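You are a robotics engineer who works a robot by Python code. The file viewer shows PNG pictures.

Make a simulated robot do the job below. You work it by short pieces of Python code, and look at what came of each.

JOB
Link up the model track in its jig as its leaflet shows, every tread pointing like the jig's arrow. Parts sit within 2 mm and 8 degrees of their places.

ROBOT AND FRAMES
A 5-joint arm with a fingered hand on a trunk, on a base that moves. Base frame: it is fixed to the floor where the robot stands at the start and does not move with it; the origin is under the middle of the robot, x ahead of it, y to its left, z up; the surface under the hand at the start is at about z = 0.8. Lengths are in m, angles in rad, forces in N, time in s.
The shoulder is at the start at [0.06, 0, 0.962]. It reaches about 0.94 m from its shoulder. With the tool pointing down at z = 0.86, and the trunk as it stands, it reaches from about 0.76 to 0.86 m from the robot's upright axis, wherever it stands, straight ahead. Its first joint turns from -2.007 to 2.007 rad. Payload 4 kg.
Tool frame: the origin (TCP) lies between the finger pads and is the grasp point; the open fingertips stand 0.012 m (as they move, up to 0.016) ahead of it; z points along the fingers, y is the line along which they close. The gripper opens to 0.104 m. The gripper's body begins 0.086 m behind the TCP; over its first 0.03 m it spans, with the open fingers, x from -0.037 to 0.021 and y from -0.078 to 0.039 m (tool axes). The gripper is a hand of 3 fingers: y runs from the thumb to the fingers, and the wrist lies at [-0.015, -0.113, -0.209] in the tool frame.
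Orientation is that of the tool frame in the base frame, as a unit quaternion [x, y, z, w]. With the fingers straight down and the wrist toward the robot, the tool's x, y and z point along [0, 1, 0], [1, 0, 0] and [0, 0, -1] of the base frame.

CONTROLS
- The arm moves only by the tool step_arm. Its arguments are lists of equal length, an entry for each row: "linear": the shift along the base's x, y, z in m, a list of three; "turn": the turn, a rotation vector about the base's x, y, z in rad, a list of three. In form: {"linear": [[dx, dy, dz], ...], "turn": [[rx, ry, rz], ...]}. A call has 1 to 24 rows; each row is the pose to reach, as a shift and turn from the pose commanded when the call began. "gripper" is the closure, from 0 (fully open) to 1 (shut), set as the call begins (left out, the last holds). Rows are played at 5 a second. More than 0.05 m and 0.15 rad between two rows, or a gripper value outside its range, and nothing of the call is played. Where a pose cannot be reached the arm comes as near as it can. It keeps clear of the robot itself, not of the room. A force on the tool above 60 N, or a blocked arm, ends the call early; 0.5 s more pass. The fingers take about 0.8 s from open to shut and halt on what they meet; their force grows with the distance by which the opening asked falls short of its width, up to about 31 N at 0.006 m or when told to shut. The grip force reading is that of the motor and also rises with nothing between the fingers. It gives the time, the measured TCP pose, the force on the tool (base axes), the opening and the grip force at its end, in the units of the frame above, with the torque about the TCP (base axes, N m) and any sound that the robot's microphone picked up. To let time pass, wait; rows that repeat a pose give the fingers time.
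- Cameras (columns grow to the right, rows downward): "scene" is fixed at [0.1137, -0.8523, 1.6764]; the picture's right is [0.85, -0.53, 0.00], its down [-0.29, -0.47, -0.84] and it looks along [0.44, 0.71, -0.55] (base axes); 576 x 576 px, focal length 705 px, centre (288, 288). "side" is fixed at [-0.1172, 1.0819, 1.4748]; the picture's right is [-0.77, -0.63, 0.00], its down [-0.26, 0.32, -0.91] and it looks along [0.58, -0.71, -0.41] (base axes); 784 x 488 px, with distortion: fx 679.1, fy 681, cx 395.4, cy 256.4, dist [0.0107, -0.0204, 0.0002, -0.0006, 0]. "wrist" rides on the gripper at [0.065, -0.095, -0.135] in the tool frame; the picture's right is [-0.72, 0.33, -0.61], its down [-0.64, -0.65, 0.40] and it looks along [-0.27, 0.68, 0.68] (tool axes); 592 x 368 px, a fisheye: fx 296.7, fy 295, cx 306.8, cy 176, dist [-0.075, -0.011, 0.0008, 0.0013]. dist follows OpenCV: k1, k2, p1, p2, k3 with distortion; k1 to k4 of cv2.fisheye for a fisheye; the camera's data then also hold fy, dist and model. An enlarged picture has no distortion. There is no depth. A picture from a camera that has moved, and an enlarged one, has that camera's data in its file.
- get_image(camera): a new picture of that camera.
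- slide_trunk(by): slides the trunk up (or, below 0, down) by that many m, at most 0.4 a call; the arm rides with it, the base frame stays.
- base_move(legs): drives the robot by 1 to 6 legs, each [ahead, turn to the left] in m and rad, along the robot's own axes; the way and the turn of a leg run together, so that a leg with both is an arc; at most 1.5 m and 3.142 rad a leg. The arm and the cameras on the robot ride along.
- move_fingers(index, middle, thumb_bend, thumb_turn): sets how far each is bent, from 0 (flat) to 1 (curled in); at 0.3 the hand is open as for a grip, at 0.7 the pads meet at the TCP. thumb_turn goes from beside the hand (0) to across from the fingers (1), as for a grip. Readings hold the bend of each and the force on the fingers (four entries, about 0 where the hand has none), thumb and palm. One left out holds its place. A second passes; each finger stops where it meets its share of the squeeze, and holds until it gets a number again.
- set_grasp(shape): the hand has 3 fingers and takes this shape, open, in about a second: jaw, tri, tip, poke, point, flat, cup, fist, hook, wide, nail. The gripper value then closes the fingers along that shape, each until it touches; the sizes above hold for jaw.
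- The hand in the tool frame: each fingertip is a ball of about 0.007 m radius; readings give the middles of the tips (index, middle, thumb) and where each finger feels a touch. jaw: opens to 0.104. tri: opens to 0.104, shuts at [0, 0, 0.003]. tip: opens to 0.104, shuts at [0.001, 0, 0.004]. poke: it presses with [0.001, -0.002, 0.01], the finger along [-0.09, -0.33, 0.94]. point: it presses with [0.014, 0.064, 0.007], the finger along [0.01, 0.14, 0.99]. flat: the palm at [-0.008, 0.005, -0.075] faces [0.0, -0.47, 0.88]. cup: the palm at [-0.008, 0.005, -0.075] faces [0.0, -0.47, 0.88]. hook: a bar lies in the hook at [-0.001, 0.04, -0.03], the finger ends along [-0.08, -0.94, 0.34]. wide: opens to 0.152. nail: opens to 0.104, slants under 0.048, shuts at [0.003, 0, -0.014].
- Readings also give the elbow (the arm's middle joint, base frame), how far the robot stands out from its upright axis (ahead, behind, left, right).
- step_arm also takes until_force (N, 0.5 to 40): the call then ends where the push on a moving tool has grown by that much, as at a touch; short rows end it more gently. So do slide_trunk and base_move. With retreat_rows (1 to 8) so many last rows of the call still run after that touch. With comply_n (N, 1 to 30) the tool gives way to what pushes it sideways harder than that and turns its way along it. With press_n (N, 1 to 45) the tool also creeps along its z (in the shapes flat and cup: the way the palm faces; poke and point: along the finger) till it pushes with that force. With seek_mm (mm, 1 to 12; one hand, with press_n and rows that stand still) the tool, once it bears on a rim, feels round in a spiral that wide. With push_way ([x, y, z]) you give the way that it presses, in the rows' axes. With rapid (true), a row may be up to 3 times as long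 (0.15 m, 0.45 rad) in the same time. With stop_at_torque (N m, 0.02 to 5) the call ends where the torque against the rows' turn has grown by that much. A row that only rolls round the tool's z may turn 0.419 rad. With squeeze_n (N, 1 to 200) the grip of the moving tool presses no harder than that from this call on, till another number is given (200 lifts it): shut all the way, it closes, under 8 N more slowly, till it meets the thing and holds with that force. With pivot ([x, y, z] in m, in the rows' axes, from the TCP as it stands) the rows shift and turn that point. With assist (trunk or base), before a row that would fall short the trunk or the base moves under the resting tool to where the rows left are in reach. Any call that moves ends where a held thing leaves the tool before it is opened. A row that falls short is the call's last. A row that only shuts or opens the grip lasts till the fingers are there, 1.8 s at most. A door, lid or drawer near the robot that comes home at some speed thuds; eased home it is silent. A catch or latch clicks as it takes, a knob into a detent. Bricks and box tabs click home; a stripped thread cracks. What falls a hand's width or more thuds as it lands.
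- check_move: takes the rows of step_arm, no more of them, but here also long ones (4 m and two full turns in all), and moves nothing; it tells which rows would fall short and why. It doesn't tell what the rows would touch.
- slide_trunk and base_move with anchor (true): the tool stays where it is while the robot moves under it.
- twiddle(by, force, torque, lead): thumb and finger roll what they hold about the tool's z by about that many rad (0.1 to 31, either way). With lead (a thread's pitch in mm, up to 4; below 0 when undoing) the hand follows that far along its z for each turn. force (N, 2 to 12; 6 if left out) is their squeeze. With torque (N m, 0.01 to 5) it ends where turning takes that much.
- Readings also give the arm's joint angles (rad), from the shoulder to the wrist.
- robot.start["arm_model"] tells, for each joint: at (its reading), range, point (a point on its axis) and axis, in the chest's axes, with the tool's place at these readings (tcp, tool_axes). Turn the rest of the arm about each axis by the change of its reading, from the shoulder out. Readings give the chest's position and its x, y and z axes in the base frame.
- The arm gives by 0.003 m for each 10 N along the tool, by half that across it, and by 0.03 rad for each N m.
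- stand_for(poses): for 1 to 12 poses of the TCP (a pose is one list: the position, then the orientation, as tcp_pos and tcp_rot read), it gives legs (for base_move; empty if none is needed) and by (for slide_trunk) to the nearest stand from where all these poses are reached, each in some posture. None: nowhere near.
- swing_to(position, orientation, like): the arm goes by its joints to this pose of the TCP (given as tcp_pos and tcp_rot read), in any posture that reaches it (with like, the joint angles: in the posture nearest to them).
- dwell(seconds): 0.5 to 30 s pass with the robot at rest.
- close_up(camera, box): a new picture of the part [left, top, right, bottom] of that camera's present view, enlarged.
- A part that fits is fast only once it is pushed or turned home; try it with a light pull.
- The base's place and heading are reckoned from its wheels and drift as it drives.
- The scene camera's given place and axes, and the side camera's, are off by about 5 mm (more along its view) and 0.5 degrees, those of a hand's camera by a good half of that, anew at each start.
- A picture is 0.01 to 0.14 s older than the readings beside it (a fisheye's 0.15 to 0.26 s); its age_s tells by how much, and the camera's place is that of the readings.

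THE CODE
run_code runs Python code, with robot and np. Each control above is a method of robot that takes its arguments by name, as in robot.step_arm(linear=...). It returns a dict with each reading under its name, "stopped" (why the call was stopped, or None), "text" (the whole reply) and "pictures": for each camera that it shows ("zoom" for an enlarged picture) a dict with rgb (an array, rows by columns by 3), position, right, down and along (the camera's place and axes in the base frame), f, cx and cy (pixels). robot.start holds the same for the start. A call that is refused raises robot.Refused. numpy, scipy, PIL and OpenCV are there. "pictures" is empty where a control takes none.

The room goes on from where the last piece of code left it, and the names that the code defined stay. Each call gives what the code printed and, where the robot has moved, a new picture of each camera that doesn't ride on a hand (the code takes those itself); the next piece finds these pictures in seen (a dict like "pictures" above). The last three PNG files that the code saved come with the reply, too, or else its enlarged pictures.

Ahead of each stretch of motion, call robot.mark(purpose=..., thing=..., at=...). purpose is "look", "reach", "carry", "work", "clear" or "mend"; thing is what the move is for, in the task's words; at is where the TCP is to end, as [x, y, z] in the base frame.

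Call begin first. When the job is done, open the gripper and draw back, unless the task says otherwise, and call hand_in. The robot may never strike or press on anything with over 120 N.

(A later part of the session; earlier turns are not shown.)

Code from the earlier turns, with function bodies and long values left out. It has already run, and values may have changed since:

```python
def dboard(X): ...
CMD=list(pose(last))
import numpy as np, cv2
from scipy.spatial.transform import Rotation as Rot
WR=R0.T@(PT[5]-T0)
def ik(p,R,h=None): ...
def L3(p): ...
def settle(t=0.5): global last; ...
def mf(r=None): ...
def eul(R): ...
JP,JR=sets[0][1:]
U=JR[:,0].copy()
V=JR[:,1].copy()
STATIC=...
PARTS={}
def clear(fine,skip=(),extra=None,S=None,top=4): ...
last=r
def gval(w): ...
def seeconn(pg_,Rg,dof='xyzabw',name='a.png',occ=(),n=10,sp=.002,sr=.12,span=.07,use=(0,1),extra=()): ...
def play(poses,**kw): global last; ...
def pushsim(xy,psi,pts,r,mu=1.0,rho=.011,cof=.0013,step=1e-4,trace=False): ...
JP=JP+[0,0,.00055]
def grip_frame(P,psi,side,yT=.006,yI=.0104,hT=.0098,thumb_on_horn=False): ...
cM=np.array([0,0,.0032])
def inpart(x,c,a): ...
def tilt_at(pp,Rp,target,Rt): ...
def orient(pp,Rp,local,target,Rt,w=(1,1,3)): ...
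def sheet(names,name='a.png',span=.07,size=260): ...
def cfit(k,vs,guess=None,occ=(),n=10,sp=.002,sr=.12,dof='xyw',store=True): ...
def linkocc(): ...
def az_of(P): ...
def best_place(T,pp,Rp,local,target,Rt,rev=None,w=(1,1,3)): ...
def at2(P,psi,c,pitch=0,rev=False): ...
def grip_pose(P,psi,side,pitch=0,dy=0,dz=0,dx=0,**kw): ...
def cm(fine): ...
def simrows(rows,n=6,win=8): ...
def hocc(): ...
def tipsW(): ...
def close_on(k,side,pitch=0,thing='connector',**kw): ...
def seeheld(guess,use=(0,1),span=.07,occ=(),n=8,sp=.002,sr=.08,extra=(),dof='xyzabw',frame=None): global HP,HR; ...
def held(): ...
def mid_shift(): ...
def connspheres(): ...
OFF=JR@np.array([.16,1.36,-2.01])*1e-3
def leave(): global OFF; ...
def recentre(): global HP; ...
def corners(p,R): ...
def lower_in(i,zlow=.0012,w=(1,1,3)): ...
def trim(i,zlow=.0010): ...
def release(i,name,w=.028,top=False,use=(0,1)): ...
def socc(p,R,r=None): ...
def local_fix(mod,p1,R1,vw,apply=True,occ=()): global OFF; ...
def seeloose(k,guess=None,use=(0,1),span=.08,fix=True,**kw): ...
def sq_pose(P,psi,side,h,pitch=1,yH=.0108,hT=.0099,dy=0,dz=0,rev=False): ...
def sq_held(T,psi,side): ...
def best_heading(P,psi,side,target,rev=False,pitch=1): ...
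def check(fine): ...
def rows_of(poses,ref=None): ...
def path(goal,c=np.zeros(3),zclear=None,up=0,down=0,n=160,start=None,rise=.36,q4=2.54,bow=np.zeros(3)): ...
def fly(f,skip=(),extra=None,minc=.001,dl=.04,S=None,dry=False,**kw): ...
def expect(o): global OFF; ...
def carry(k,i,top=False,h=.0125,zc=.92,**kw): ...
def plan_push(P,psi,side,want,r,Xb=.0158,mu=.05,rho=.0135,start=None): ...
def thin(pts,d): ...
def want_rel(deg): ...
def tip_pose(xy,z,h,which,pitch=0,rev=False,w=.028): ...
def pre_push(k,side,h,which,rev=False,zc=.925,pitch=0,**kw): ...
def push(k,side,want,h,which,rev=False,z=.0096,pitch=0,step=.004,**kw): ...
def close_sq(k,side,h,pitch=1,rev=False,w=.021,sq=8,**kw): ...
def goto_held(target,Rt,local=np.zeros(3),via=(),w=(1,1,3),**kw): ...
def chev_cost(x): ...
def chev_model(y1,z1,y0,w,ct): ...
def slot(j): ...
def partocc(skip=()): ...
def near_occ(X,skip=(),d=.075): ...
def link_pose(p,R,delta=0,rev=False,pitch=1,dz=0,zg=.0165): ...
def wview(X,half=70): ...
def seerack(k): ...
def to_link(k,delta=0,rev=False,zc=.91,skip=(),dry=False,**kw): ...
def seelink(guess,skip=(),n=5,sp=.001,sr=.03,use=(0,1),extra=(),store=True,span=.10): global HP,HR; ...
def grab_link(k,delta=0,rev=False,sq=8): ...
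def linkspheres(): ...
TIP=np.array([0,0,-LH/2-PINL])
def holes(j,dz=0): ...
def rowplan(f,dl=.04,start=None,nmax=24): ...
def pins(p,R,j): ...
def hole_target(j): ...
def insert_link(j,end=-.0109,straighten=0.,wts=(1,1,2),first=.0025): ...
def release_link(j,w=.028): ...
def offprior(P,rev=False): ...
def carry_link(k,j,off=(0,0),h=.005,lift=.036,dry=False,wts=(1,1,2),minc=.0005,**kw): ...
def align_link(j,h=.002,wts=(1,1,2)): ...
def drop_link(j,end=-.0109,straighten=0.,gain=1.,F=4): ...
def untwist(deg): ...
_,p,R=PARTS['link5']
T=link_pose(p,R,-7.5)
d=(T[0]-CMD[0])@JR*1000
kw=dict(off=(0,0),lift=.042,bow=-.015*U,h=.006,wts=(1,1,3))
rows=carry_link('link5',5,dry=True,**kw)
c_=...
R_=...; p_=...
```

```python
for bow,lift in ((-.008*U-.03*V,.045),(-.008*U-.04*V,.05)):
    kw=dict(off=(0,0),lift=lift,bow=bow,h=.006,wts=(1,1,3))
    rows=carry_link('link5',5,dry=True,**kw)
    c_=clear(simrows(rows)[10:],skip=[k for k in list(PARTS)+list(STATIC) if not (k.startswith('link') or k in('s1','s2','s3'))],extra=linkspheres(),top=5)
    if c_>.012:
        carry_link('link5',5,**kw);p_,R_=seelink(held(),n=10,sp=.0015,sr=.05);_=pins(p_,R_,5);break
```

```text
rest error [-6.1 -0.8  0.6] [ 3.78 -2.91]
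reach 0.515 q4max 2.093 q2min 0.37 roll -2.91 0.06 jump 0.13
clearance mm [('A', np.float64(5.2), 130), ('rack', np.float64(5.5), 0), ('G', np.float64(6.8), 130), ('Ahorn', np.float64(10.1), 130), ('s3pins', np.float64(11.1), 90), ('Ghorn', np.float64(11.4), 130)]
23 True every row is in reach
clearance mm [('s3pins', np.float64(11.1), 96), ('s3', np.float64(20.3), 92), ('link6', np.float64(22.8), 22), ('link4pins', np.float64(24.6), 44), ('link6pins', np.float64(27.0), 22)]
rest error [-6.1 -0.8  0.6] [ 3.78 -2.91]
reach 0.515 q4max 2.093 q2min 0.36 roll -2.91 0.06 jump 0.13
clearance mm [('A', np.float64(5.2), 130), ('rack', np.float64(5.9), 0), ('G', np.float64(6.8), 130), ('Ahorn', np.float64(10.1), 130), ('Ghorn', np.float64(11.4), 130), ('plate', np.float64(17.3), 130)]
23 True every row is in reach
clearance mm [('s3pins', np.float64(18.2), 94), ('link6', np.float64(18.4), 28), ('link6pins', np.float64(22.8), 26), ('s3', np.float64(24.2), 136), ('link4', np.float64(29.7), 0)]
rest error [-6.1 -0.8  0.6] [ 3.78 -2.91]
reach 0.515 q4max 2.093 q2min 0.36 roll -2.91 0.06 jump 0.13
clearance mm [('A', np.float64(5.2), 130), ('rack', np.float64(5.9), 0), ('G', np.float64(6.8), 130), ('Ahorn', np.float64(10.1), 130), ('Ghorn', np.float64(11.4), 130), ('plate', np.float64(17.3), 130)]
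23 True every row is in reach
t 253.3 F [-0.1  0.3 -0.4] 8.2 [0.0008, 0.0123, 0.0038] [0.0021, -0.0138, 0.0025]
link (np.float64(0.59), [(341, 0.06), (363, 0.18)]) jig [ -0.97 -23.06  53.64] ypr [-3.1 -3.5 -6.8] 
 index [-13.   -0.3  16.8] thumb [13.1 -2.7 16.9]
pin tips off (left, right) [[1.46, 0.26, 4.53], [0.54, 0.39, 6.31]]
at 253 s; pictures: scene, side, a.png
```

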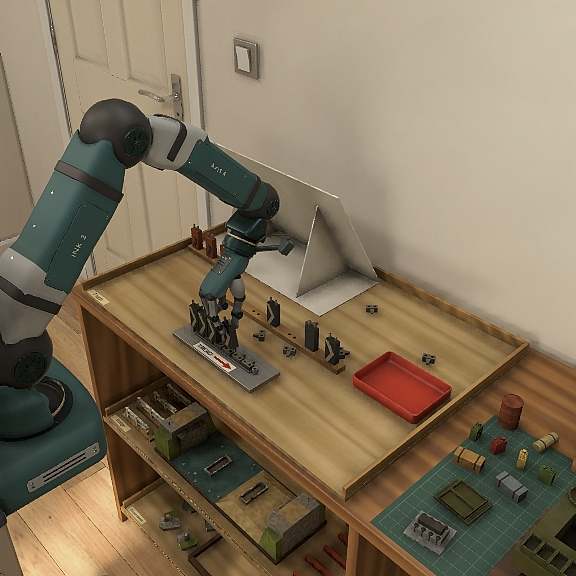

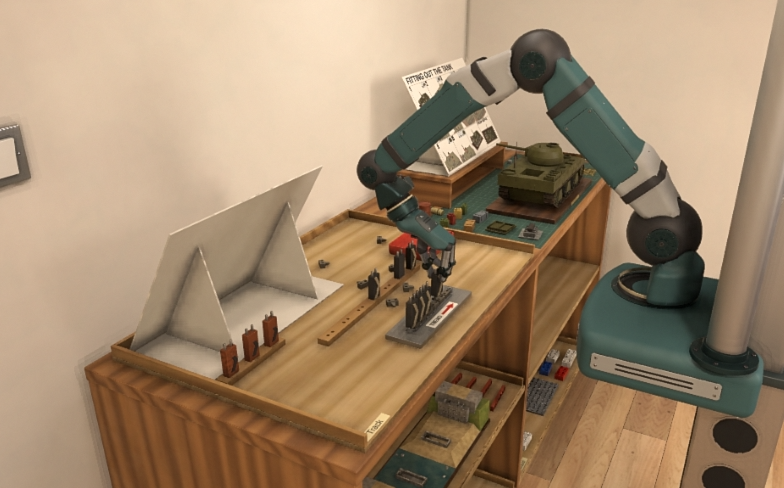

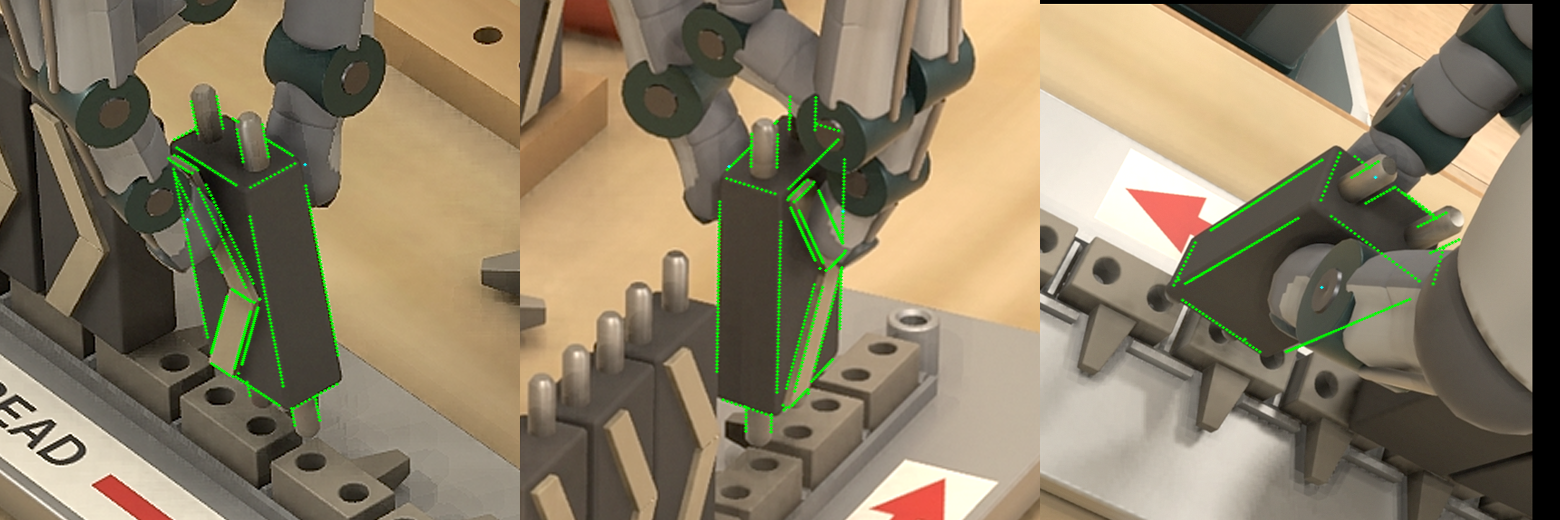

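```python
def align_link2(j,yaw_,lean,h=.002):
    m,Rt=hole_target(j);robot.mark(purpose='carry',thing='black link',at=L3(m+[0,0,.055]))
    goto_held(m+[0,0,h],JR@Rot.from_euler('ZYX',[yaw_,0,lean],degrees=True).as_matrix(),TIP,w=(1,1,1));p,R=seelink(held(),n=5);e=(p+R@TIP-m)@JR*1000;print('tips off',e.round(2),last['fingertips'][2]);return e
e=align_link2(5,-2.2,-7.3,h=.0025)
```

```text
rest [ 0.5  0.1 -0.5] F [ 0.4  0.1 -0.2] 7.9
link (np.float64(0.54), [(340, 0.1), (356, 0.19)]) jig [  0.37 -23.36  50.8 ] ypr [-4.1  3.1 -6.2] 
 index [-11.8  -0.6  15.6] thumb [13.9 -1.7 17.1]
tips off [-2.16  0.74  2.52] [0.0013, -0.0154, 0.003]
at 254 s; pictures: scene, side, a.png
```

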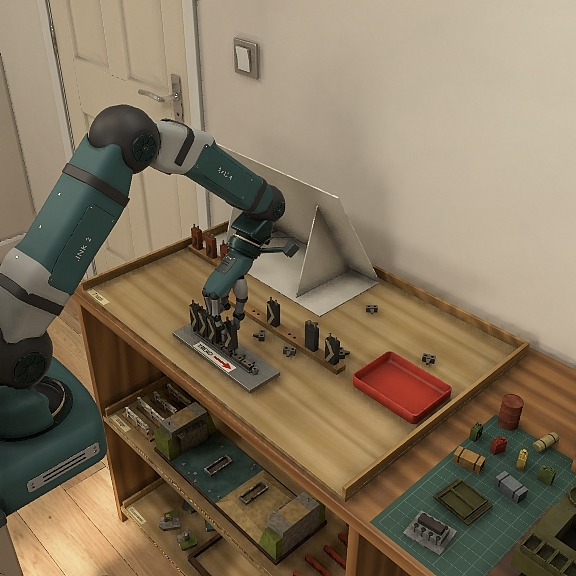

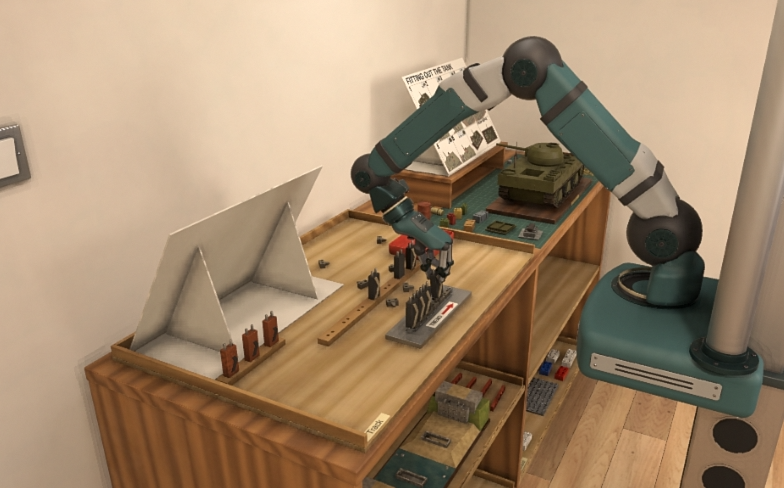

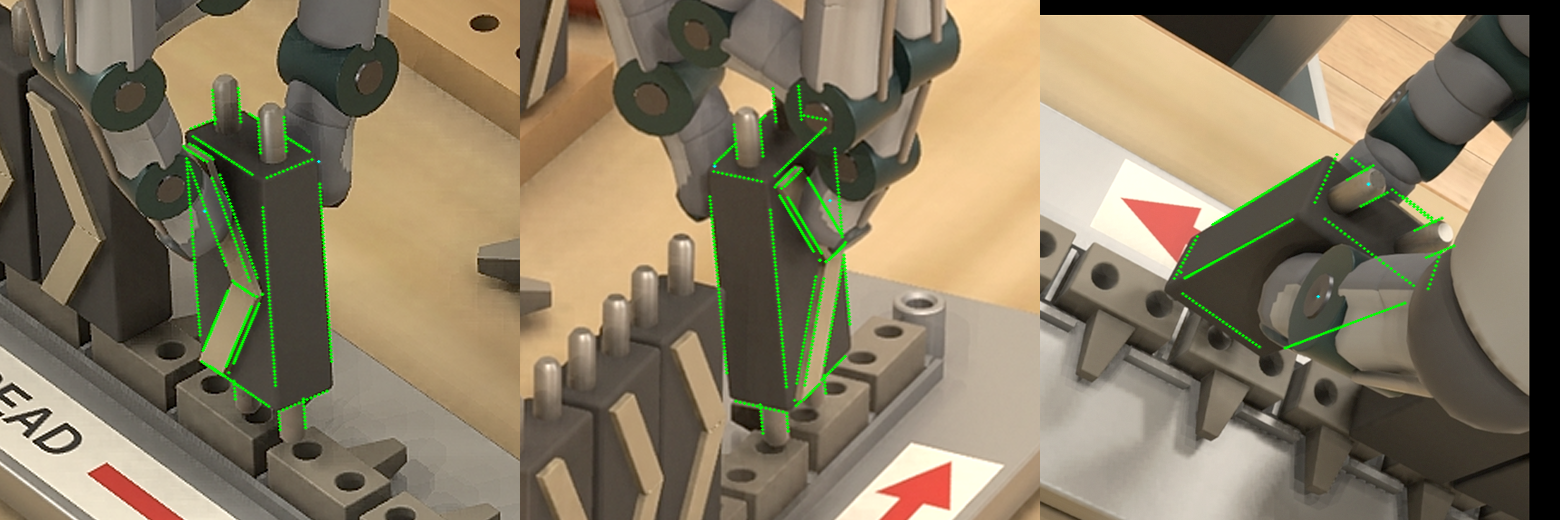

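```python
def shift_link(j,h=.0017):
    m,Rt=hole_target(j);p,R=held();g=(CMD[0]+m+[0,0,h]-(p+R@TIP),CMD[1]);robot.mark(purpose='carry',thing='black link',at=L3(g[0]))
    play([g]);settle();p,R=seelink(held(),n=6);e=(p+R@TIP-m)@JR*1000;print('tips off',e.round(2),last['fingertips'][0],last['fingertips'][2]);return e
e=shift_link(5,h=.002)
if np.linalg.norm(e[:2])<1.1: p_,R_=drop_link(5,straighten=.8)
```

```text
link (np.float64(0.56), [(336, 0.08), (366, 0.2)]) jig [  2.7  -23.79  50.48] ypr [-4.3  3.1 -6.1] 
 index [-12.   -0.9  15.4] thumb [13.8 -2.  16.9]
tips off [0.18 0.36 2.19] [0.0007, 0.0104, 0.0042] [0.0013, -0.0154, 0.003]
t 257.9 F [0.2 0.7 0.3] 7.6 [0.0007, 0.0104, 0.0042] [0.0, -0.0138, 0.0027]
link (np.float64(0.58), [(315, 0.09), (344, 0.2)]) jig [  0.37 -27.03  38.1 ] ypr [-0.3  0.9 -1.7] 
 index [-11.8  -0.4  15.1] thumb [12.5 -1.7 15.9]
off [0.37 0.85 0.85] tips [ -0.44  -0.18 -10.43]
at 258 s; pictures: scene, side, a.png
```

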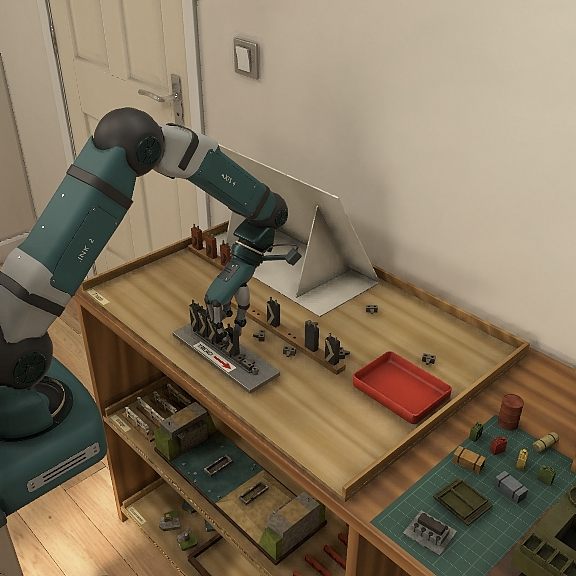

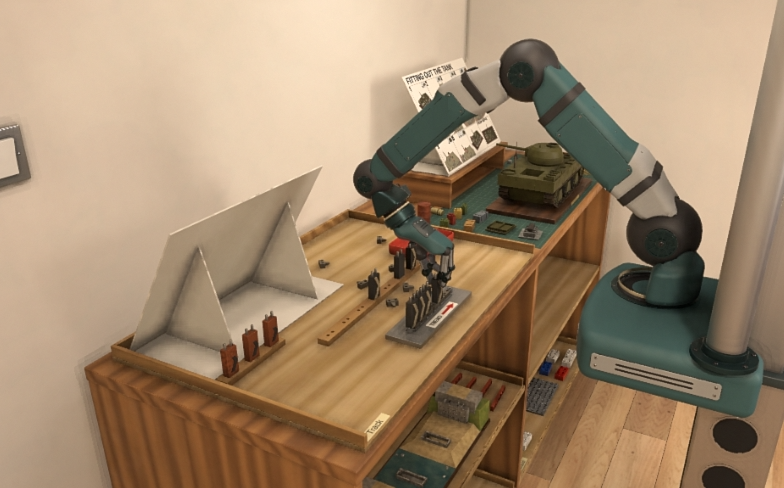

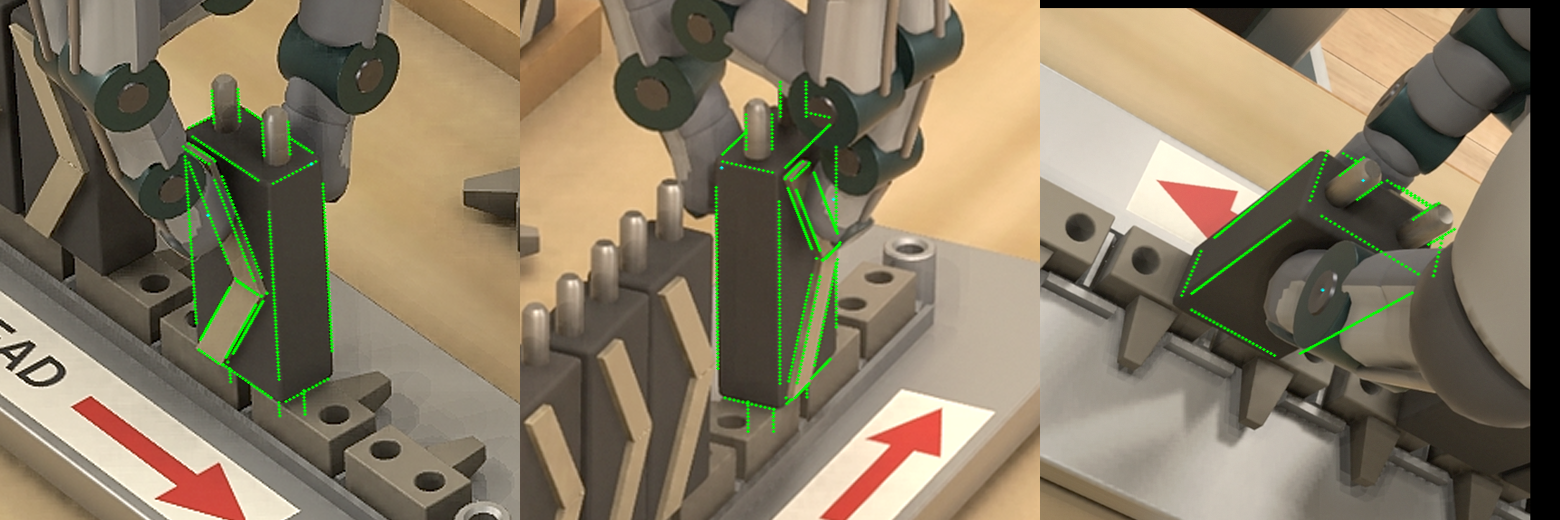

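```python
release_link(5)
to_link('link4',zc=.928,bow=-.0*U,dry=True)
```

```text
F [-0.1 -0.1  0. ]
link (np.float64(0.64), [(438, 0.06), (400, 0.15)]) jig [  0.03 -28.31  37.57] ypr [-1.  -0.1  0.1] 
 index [-21.8   3.   16.3] thumb [21.8 -0.8 15.8]
off [ 0.03 -0.43  0.32]
reach 0.528 q4max 2.097 q2min 0.32 roll -2.92 0.04 jump 0.16
clearance mm [('link4', np.float64(5.3), 146), ('s5', np.float64(5.5), 0), ('s5pins', np.float64(6.9), 0), ('link4pins', np.float64(9.0), 152), ('s3pins', np.float64(20.9), 0)]
24 rows rapid every row is in reach
at 260 s; pictures: scene, side, a.png
```

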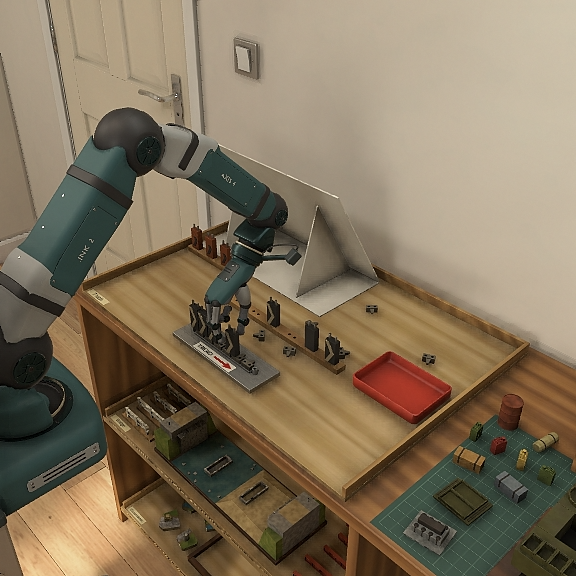

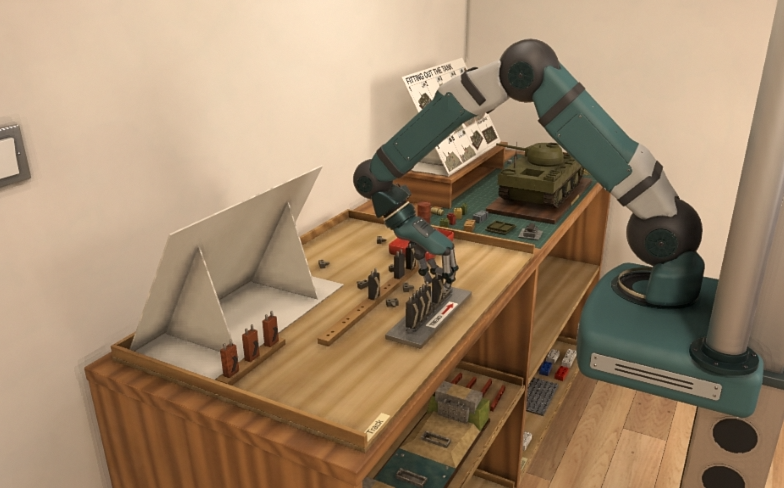

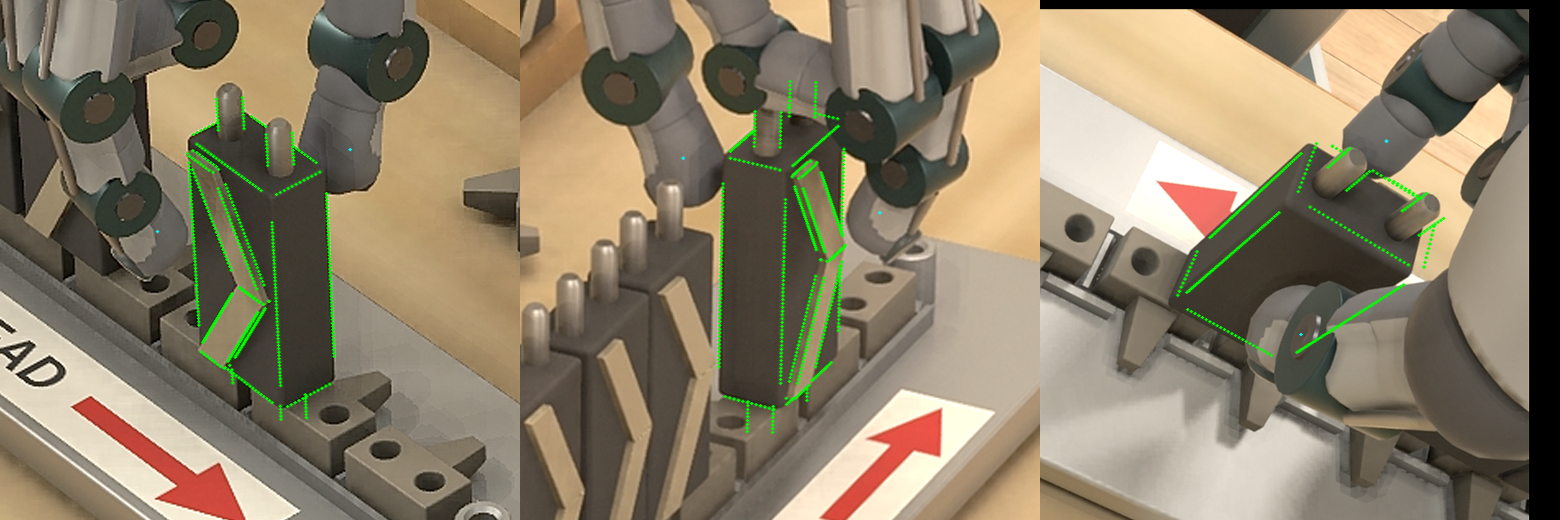

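```python
to_link('link4',zc=.928)
_,p,R=PARTS['link4'];T=link_pose(p,R);d=(T[0]-CMD[0])@JR*1000;print('to go',d.round(1))
assert abs(d[:2]).max()<3.5
grab_link('link4');assert last['grasp_force']>6 and last['grip_width']>.008
carry_link('link4',4,off=(.019,-.0005),h=.004,lift=.033)
p_,R_=seelink(held(),n=8,sp=.0015);_=pins(p_,R_,4)
```

```text
reach 0.528 q4max 2.097 q2min 0.32 roll -2.92 0.04 jump 0.16
clearance mm [('link4', np.float64(5.3), 146), ('s5', np.float64(5.5), 0), ('s5pins', np.float64(6.9), 0), ('link4pins', np.float64(9.0), 152), ('s3pins', np.float64(20.9), 0)]
24 rows rapid every row is in reach
t 266.2 F [0.1 0.  0.1] err [ 2.9  0.1 -1.1]
link4 (np.float64(0.62), [(477, 0.09), (444, 0.11)]) moved [-0.07 -0.07  0.11] [-0.1  0.1  0. ]
 wrist (np.float64(0.68), [(247, 0.07)]) lateral [0.73 0.08 0.42] depth -1.83
 tip 2 off [ 0.01 -0.66 -0.92] ([20, 24], 0.06)
 tip 0 off [ 1.01 -0.06 -1.71] ([26, 30], 0.18)
 hand off [ 1.03 -0.28 -0.65]
 index [21.   2.3 18.3] thumb [-22.7   2.8  18.7]
to go [-1.1  0.2 -2.2]
t 268.7 F [ 0.3 -0.  -0.2] grip 7.3 0.0093 [0.0003, 0.0112, 0.0039] [0.0004, -0.0139, 0.0024] [[-0.0001, 0.008, 0.0051], None, [0.0, -0.0084, 0.0034]]
link (np.float64(0.63), [(369, 0.08), (349, 0.14)]) jig [128.35   0.27  26.16] ypr [ 0.5 -1.5  0.5] 
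 index [11.8  2.9 15.2] thumb [-13.2   3.2  16.9]
 moved [-1.34  0.21  0.52]
rest error [1.  0.  0.1] [2.51 0.06]
reach 0.411 q4max 2.434 q2min 0.13 roll 0.04 0.06 jump 0.0
clearance mm [('s3', np.float64(4.6), 34), ('s5', np.float64(4.9), 34), ('rack', np.float64(5.7), 0), ('Ahorn', np.float64(6.9), 34), ('Dhorn', np.float64(7.4), 34), ('s3pins', np.float64(8.1), 34)]
7 False every row is in reach
t 271.1 F [ 0.3  0.1 -0.4] 7.7 [0.0009, 0.012, 0.0044] [0.0003, -0.014, 0.0034]
link (np.float64(0.58), [(200, 0.09), (179, 0.18)]) jig [20.02 -1.33 53.39] ypr [-0.3  1.2  0.5] 
 index [11.4  3.7 14.1] thumb [-14.7   3.1  14.8]
pin tips off (left, right) [[19.31, -1.0, 4.91], [19.24, -1.0, 4.78]]
at 271 s; pictures: scene, side, a.png
```

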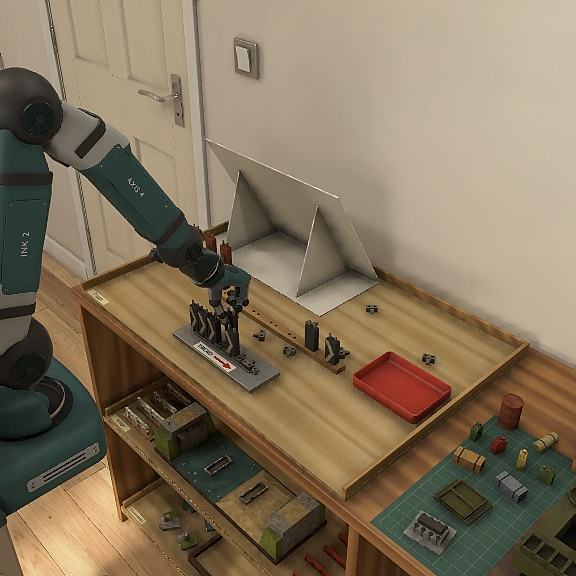

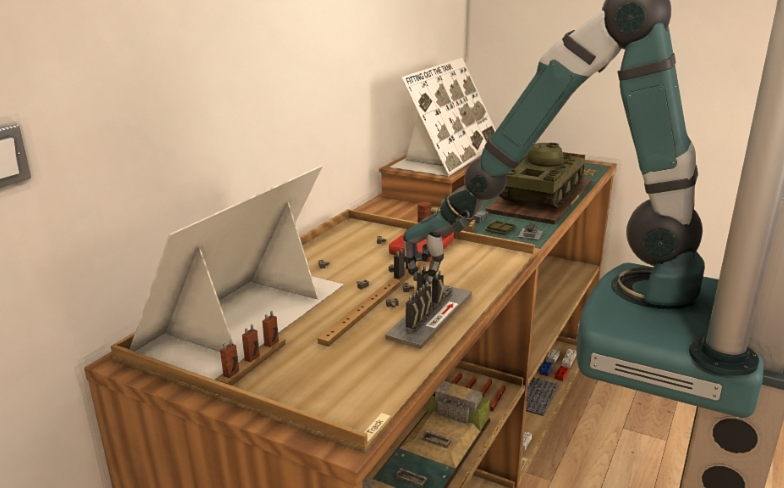

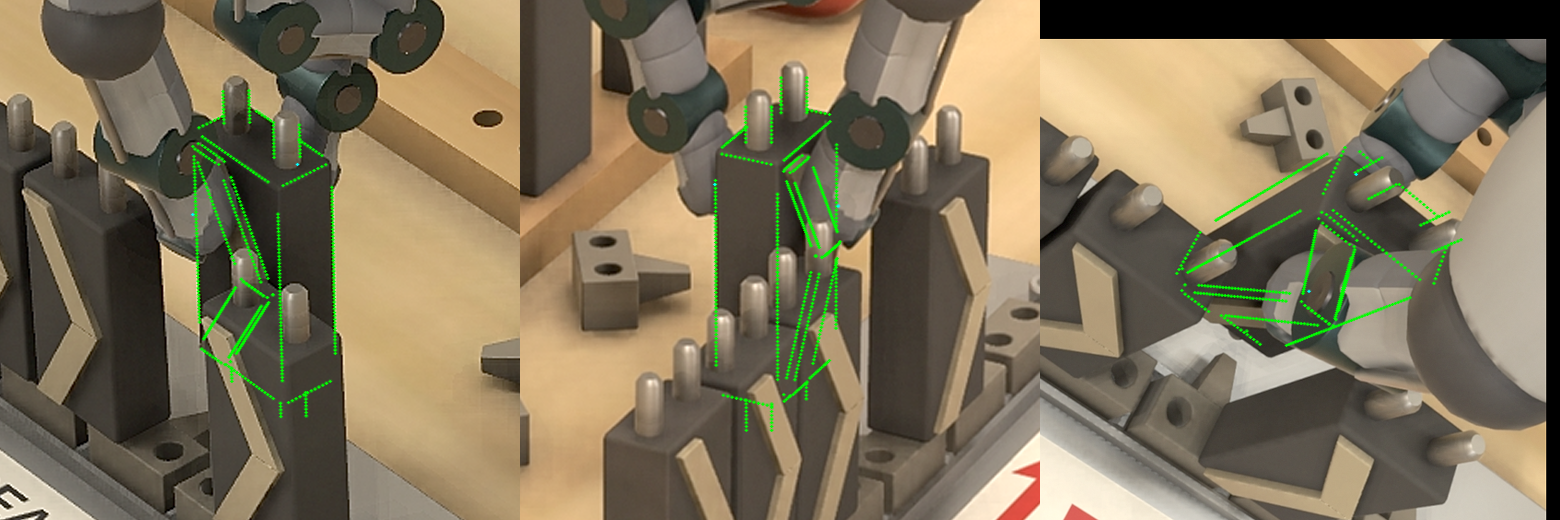

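```python
m,Rt=hole_target(4);p,R=held();d=(m-(p+R@TIP))@JR;print((d*1000).round(2),((m-JP)@JR*1000).round(2))
dy=-.0005-((p-JP)@JR)[1]
robot.mark(purpose='carry',thing='black link',at=L3(CMD[0]+JR@d))
play([(CMD[0]+JR@np.array(x),CMD[1]) for x in ([-.003,dy,0],[-.010,dy,-.0007],[d[0]+.002,dy,-.0015],[d[0],d[1],d[2]+.002])]);settle();print(mf().round(1))
p_,R_=seelink(held(),n=8);e=(p_+R_@TIP-m)@JR*1000;print('tips off',e.round(2),last['fingertips'][2])
if np.linalg.norm(e[:2])<1.1: p_,R_=drop_link(4,straighten=.8)
```

```text
[-19.09   0.83  -4.84] [ 0.18 -0.17 11.5 ]
[ 0.  -0.2 -0.2]
link (np.float64(0.6), [(317, 0.08), (284, 0.15)]) jig [ 1.14  0.19 48.75] ypr [-0.4  1.   0.9] 
 index [11.2  3.1 15.8] thumb [-14.5   2.6  17.7]
tips off [0.31 0.95 0.21] [0.0004, -0.0136, 0.0023]
t 274.8 F [ 0.1  0.1 -0.3] 7.9 [0.0009, 0.012, 0.0044] [0.0004, -0.0136, 0.0023]
link (np.float64(0.61), [(301, 0.07), (311, 0.14)]) jig [-0.13  0.21 37.67] ypr [-0.4  0.2 -0.1] 
 index [11.6  2.5 15.7] thumb [-14.   2.  18.]
off [-0.13  0.21  0.42] tips [ -0.42   0.33 -10.88]
at 275 s; pictures: scene, side, a.png
```

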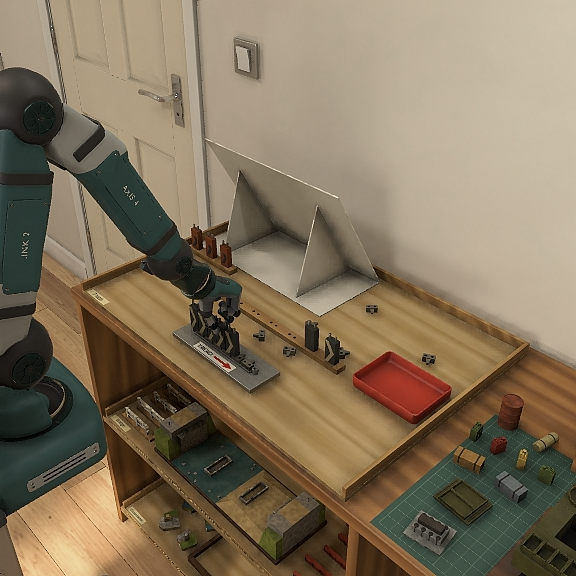

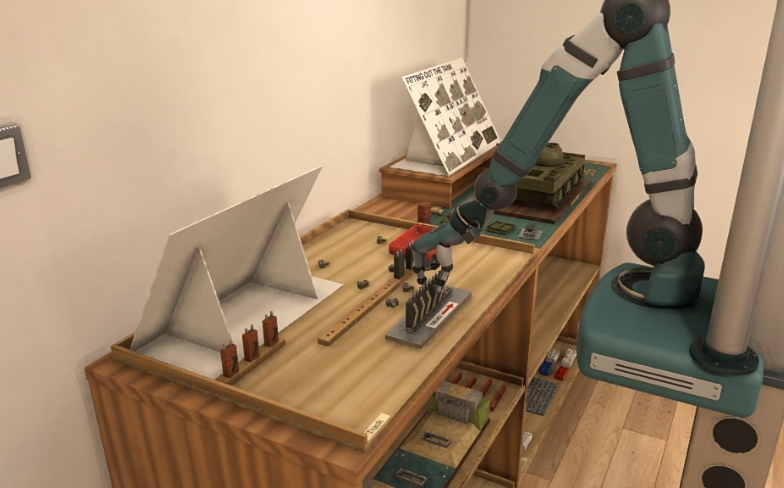

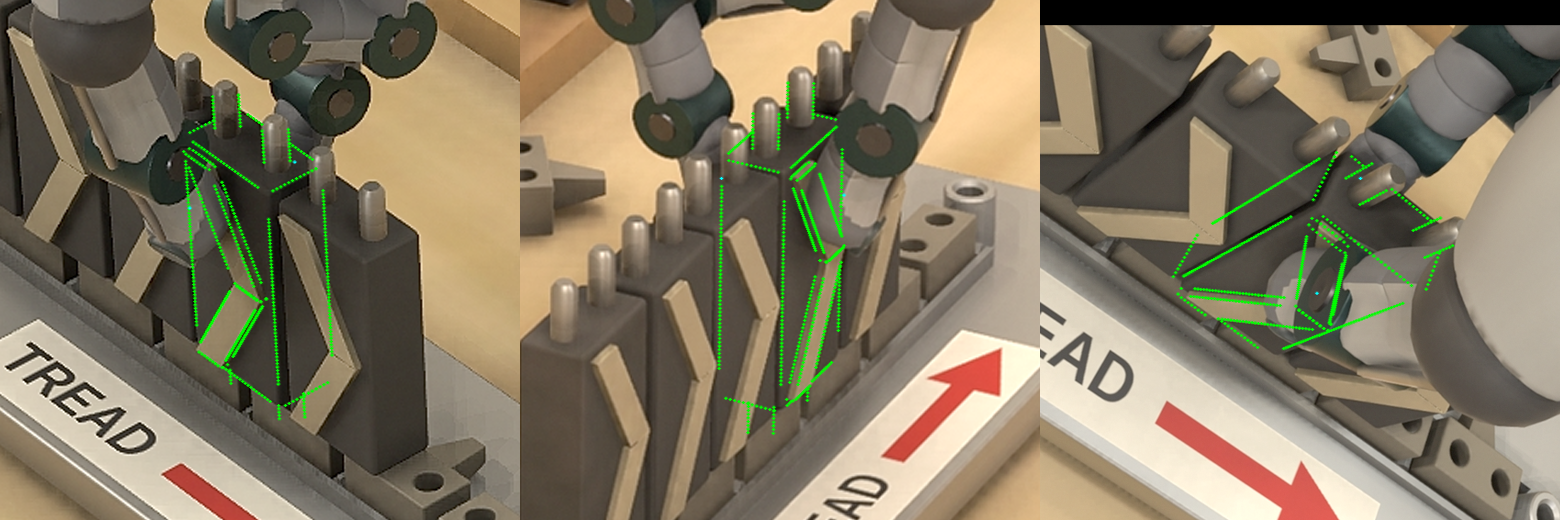

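```python
release_link(4)
_,p,R=PARTS['link6']
for dl_ in (2,3,4):
    T=link_pose(p,R,dl_,True);print(dl_,ik(*T)[0].round(2),round(ik(*T)[1],3),best_place(T,p,R,np.zeros(3),slot(6),JR)[1:]);clear([T,T],skip=list(PARTS)+list(STATIC))
    w=T[0]+T[1]@WR;print(' wrist',round(w@U,3),round(w@V,3),round(w[2],3),dboard(w[None]))
T=link_pose(p,R,3,True,dz=.003);f=path(T,cM,zclear=.928,up=1,down=1,bow=-.02*V);fly(f,dry=True);clear(simrows(rowplan(f)[0]),skip=list(PARTS)+list(STATIC))
```

```text
F [-0.1  0.   0. ]
link (np.float64(0.62), [(372, 0.04), (367, 0.12)]) jig [-0.23  0.09 37.5 ] ypr [-0.2  0.1 -0. ] 
 index [20.5  2.  17. ] thumb [-22.5   1.5  17.5]
off [-0.23  0.09  0.25]
2 [0.14 1.06 0.   0.93 0.   1.82 2.92] 0.654 (array([ 2.5, -0.2,  0.2]), array([ 2.47, -0.15]))
clearance mm [('board', np.float64(29.4), 0)]
 wrist 0.841 -0.119 1.075 [0.0892]
3 [0.14 1.07 0.   0.93 0.   1.83 2.9 ] 0.654 (array([ 2.7, -0.2,  0.2]), array([ 2.47, -0.17]))
clearance mm [('board', np.float64(30.9), 0)]
 wrist 0.841 -0.12 1.075 [0.0907]
4 [0.15 1.07 0.   0.92 0.   1.83 2.87] 0.655 (array([ 3. , -0.2,  0.2]), array([ 2.46, -0.19]))
clearance mm [('board', np.float64(32.3), 0)]
 wrist 0.842 -0.122 1.075 [0.0922]
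reach 0.657 q4max 2.504 q2min 0.03 roll 0.06 2.9 jump 0.16
clearance mm [('link6', np.float64(5.0), 148), ('s4', np.float64(5.9), 6), ('s4pins', np.float64(6.5), 0), ('s5pins', np.float64(8.3), 0), ('s3', np.float64(10.2), 0)]
24 rows rapid every row is in reach
clearance mm [('board', np.float64(31.0), 152)]
at 277 s; pictures: scene, side, a.png
```

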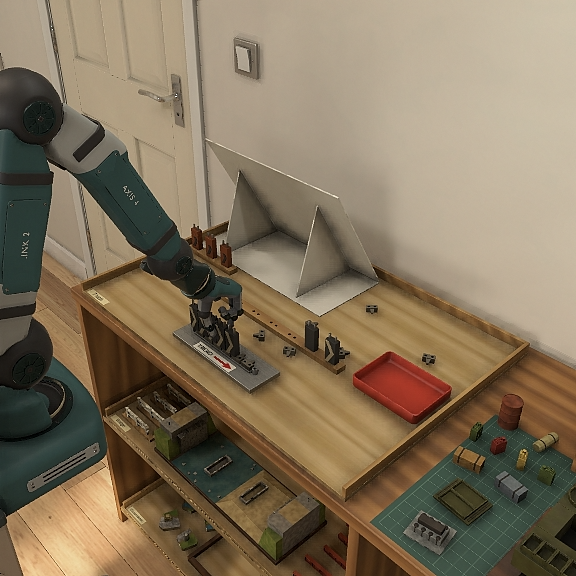

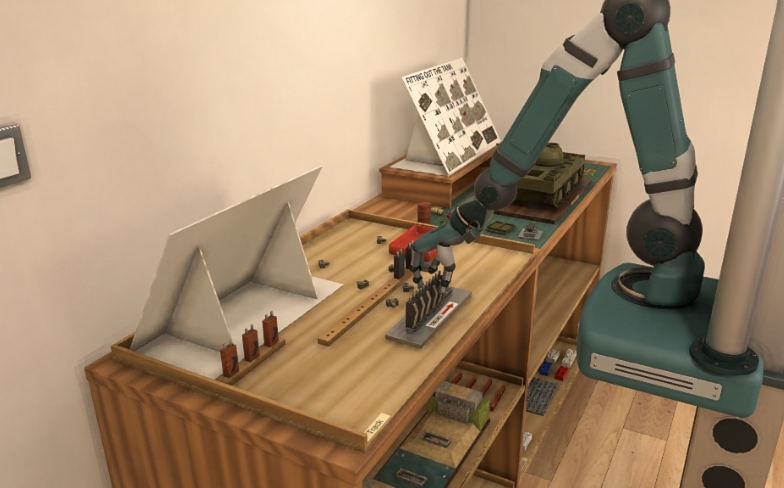

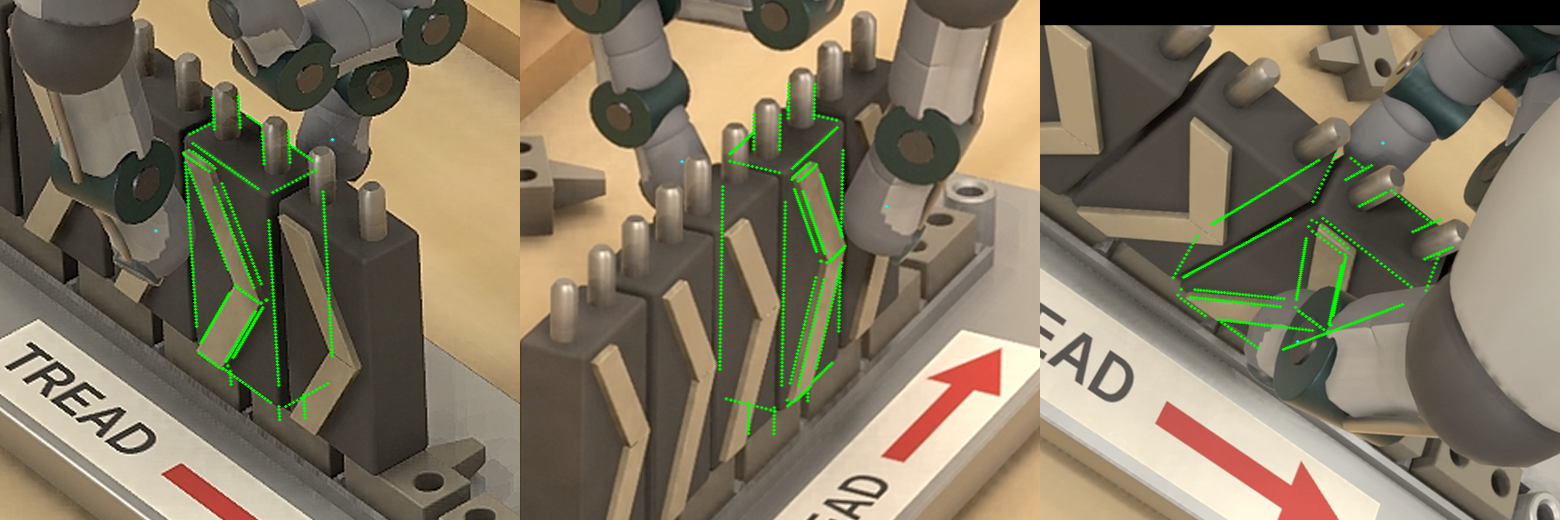

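```python
to_link('link6',delta=2,rev=True,zc=.928,bow=-.02*V)
_,p,R=PARTS['link6'];T=link_pose(p,R,2,True);d=(T[0]-CMD[0])@JR*1000;print('to go',d.round(1))
```

```text
reach 0.656 q4max 2.502 q2min 0.03 roll 0.06 2.92 jump 0.16
clearance mm [('link6', np.float64(5.0), 148), ('s4', np.float64(6.5), 0), ('s4pins', np.float64(6.5), 0), ('s5pins', np.float64(8.1), 0), ('link6pins', np.float64(10.3), 146)]
24 rows rapid every row is in reach
t 282.3 F [ 0.2  0.1 -0.1] err [ 0.7  1.4 -4.5]
link6 (np.float64(0.65), [(211, 0.08), (286, 0.15)]) moved [-0.02 -0.02  0.07] [179.9  -0.1   0.2]
 wrist (np.float64(0.44), [(282, 0.23)]) lateral [-0.05 -0.54 -0.28] depth 3.71
 tip 2 off [-0.1   1.25 -1.88] ([27, 30], 0.09)
 tip 0 off [-0.25  2.17  0.19] ([8, 13], 0.09)
 hand off [-0.17  1.63 -0.8 ]
 index [19.8  2.7 19. ] thumb [-23.2   0.6  18.5]
to go [ 0.2 -1.6 -2.2]
at 282 s; pictures: scene, side, a.png
```

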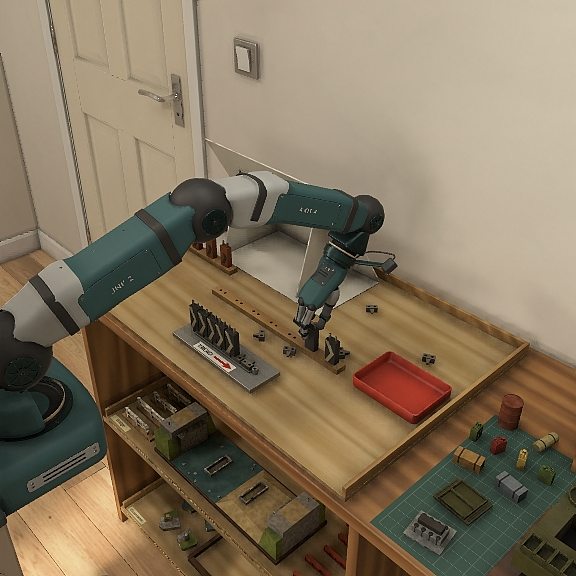

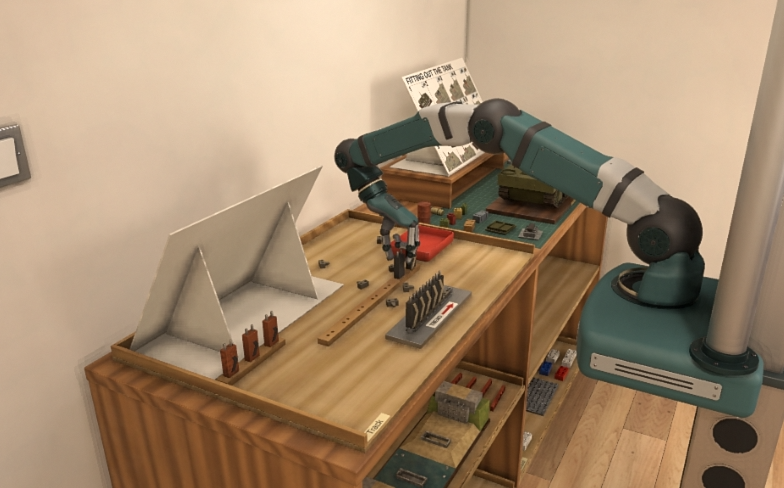

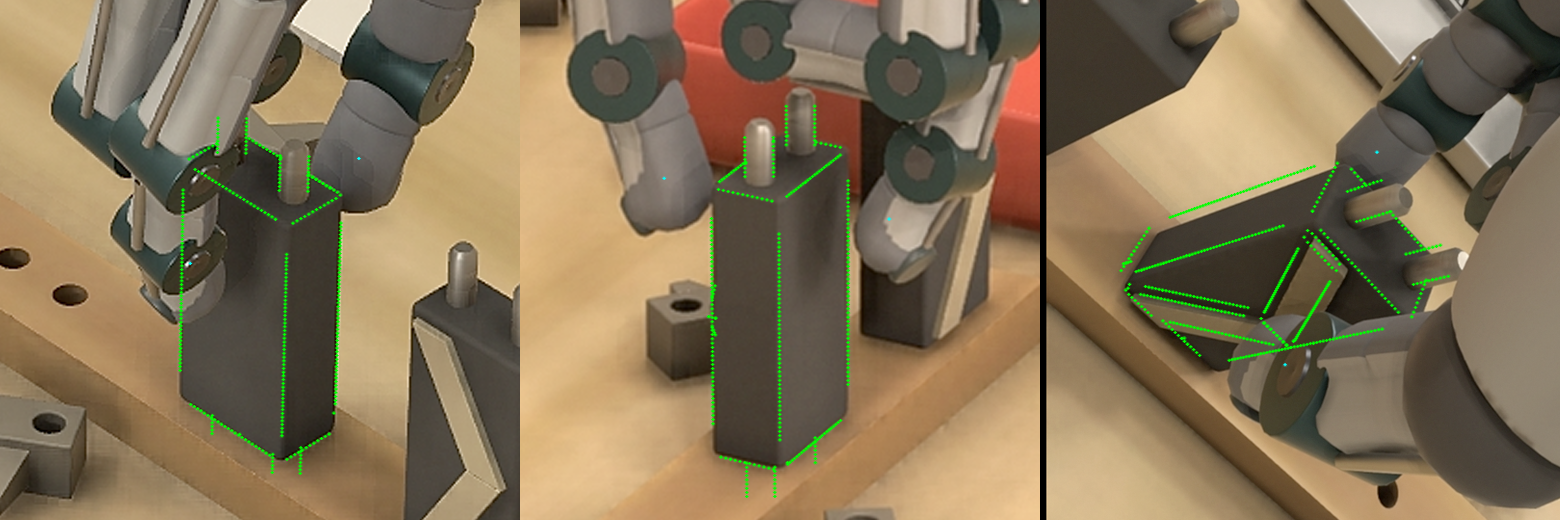

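```python
x=JR@np.array([-.6,-.5,-1.])*1e-3;CMD[0]=CMD[0]+x;OFF=OFF+x
grab_link('link6',2,True)
for bow,lift in ((-.008*U,.042),(-.008*U+.015*V,.045),(-.008*U-.015*V,.05)):
    kw=dict(off=(0,-.004),lift=lift,bow=bow,h=.006,wts=(1,1,2))
    rows=carry_link('link6',6,dry=True,**kw)
    c_=clear(simrows(rows)[10:-30],skip=[k for k in list(PARTS)+list(STATIC) if not (k.startswith('link') or k in('s1','s2','s3','s4','s5'))],extra=linkspheres(),top=5)
```

```text
t 284.4 F [-0.2 -0.3 -0.2] grip 7.9 0.0105 [0.0015, 0.0123, 0.0043] [-0.0002, -0.0144, 0.0039] [[0.0008, 0.0077, 0.0033], None, [-0.0003, -0.0088, 0.0024]]
link (np.float64(0.67), [(191, 0.05), (264, 0.16)]) jig [ 130.36 -109.42   26.06] ypr [-177.4   -0.8   -0.1] 
 index [12.1  4.4 14.8] thumb [-14.6   3.1  15.3]
 moved [0.61 0.01 0.49]
rest error [ 3.5 -0.3  0.6] [ 2.48 -0.12]
reach 0.655 q4max 2.505 q2min 0.05 roll -0.12 2.92 jump 0.14
clearance mm [('I', np.float64(5.5), 130), ('s5', np.float64(6.2), 130), ('G', np.float64(6.4), 130), ('rack', np.float64(6.8), 0), ('s5pins', np.float64(9.6), 130), ('Ihorn', np.float64(9.9), 130)]
23 True every row is in reach
clearance mm [('s5', np.float64(19.2), 106), ('s5pins', np.float64(24.6), 106), ('link7', np.float64(25.8), 0), ('link7pins', np.float64(27.9), 0), ('board', np.float64(30.6), 0)]
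rest error [ 3.5 -0.3  0.6] [ 2.48 -0.12]
reach 0.655 q4max 2.504 q2min 0.04 roll -0.12 2.92 jump 0.14
clearance mm [('I', np.float64(5.5), 130), ('s5', np.float64(6.2), 130), ('G', np.float64(6.4), 130), ('rack', np.float64(7.0), 0), ('s5pins', np.float64(9.6), 130), ('Ihorn', np.float64(9.9), 130)]
23 True every row is in reach
clearance mm [('s5', np.float64(12.8), 106), ('s5pins', np.float64(18.7), 106), ('link7', np.float64(25.8), 0), ('link7pins', np.float64(27.9), 0), ('board', np.float64(30.6), 0)]
rest error [ 3.5 -0.3  0.6] [ 2.48 -0.12]
reach 0.655 q4max 2.504 q2min 0.03 roll -0.12 2.92 jump 0.14
clearance mm [('I', np.float64(5.5), 130), ('s5', np.float64(6.2), 124), ('G', np.float64(6.4), 130), ('rack', np.float64(7.3), 0), ('s5pins', np.float64(9.6), 124), ('Ihorn', np.float64(9.9), 130)]
23 True every row is in reach
clearance mm [('s5', np.float64(24.6), 106), ('link7', np.float64(25.8), 0), ('link7pins', np.float64(27.9), 0), ('s5pins', np.float64(29.4), 106), ('board', np.float64(30.6), 0)]
at 284 s; pictures: scene, side, a.png
```

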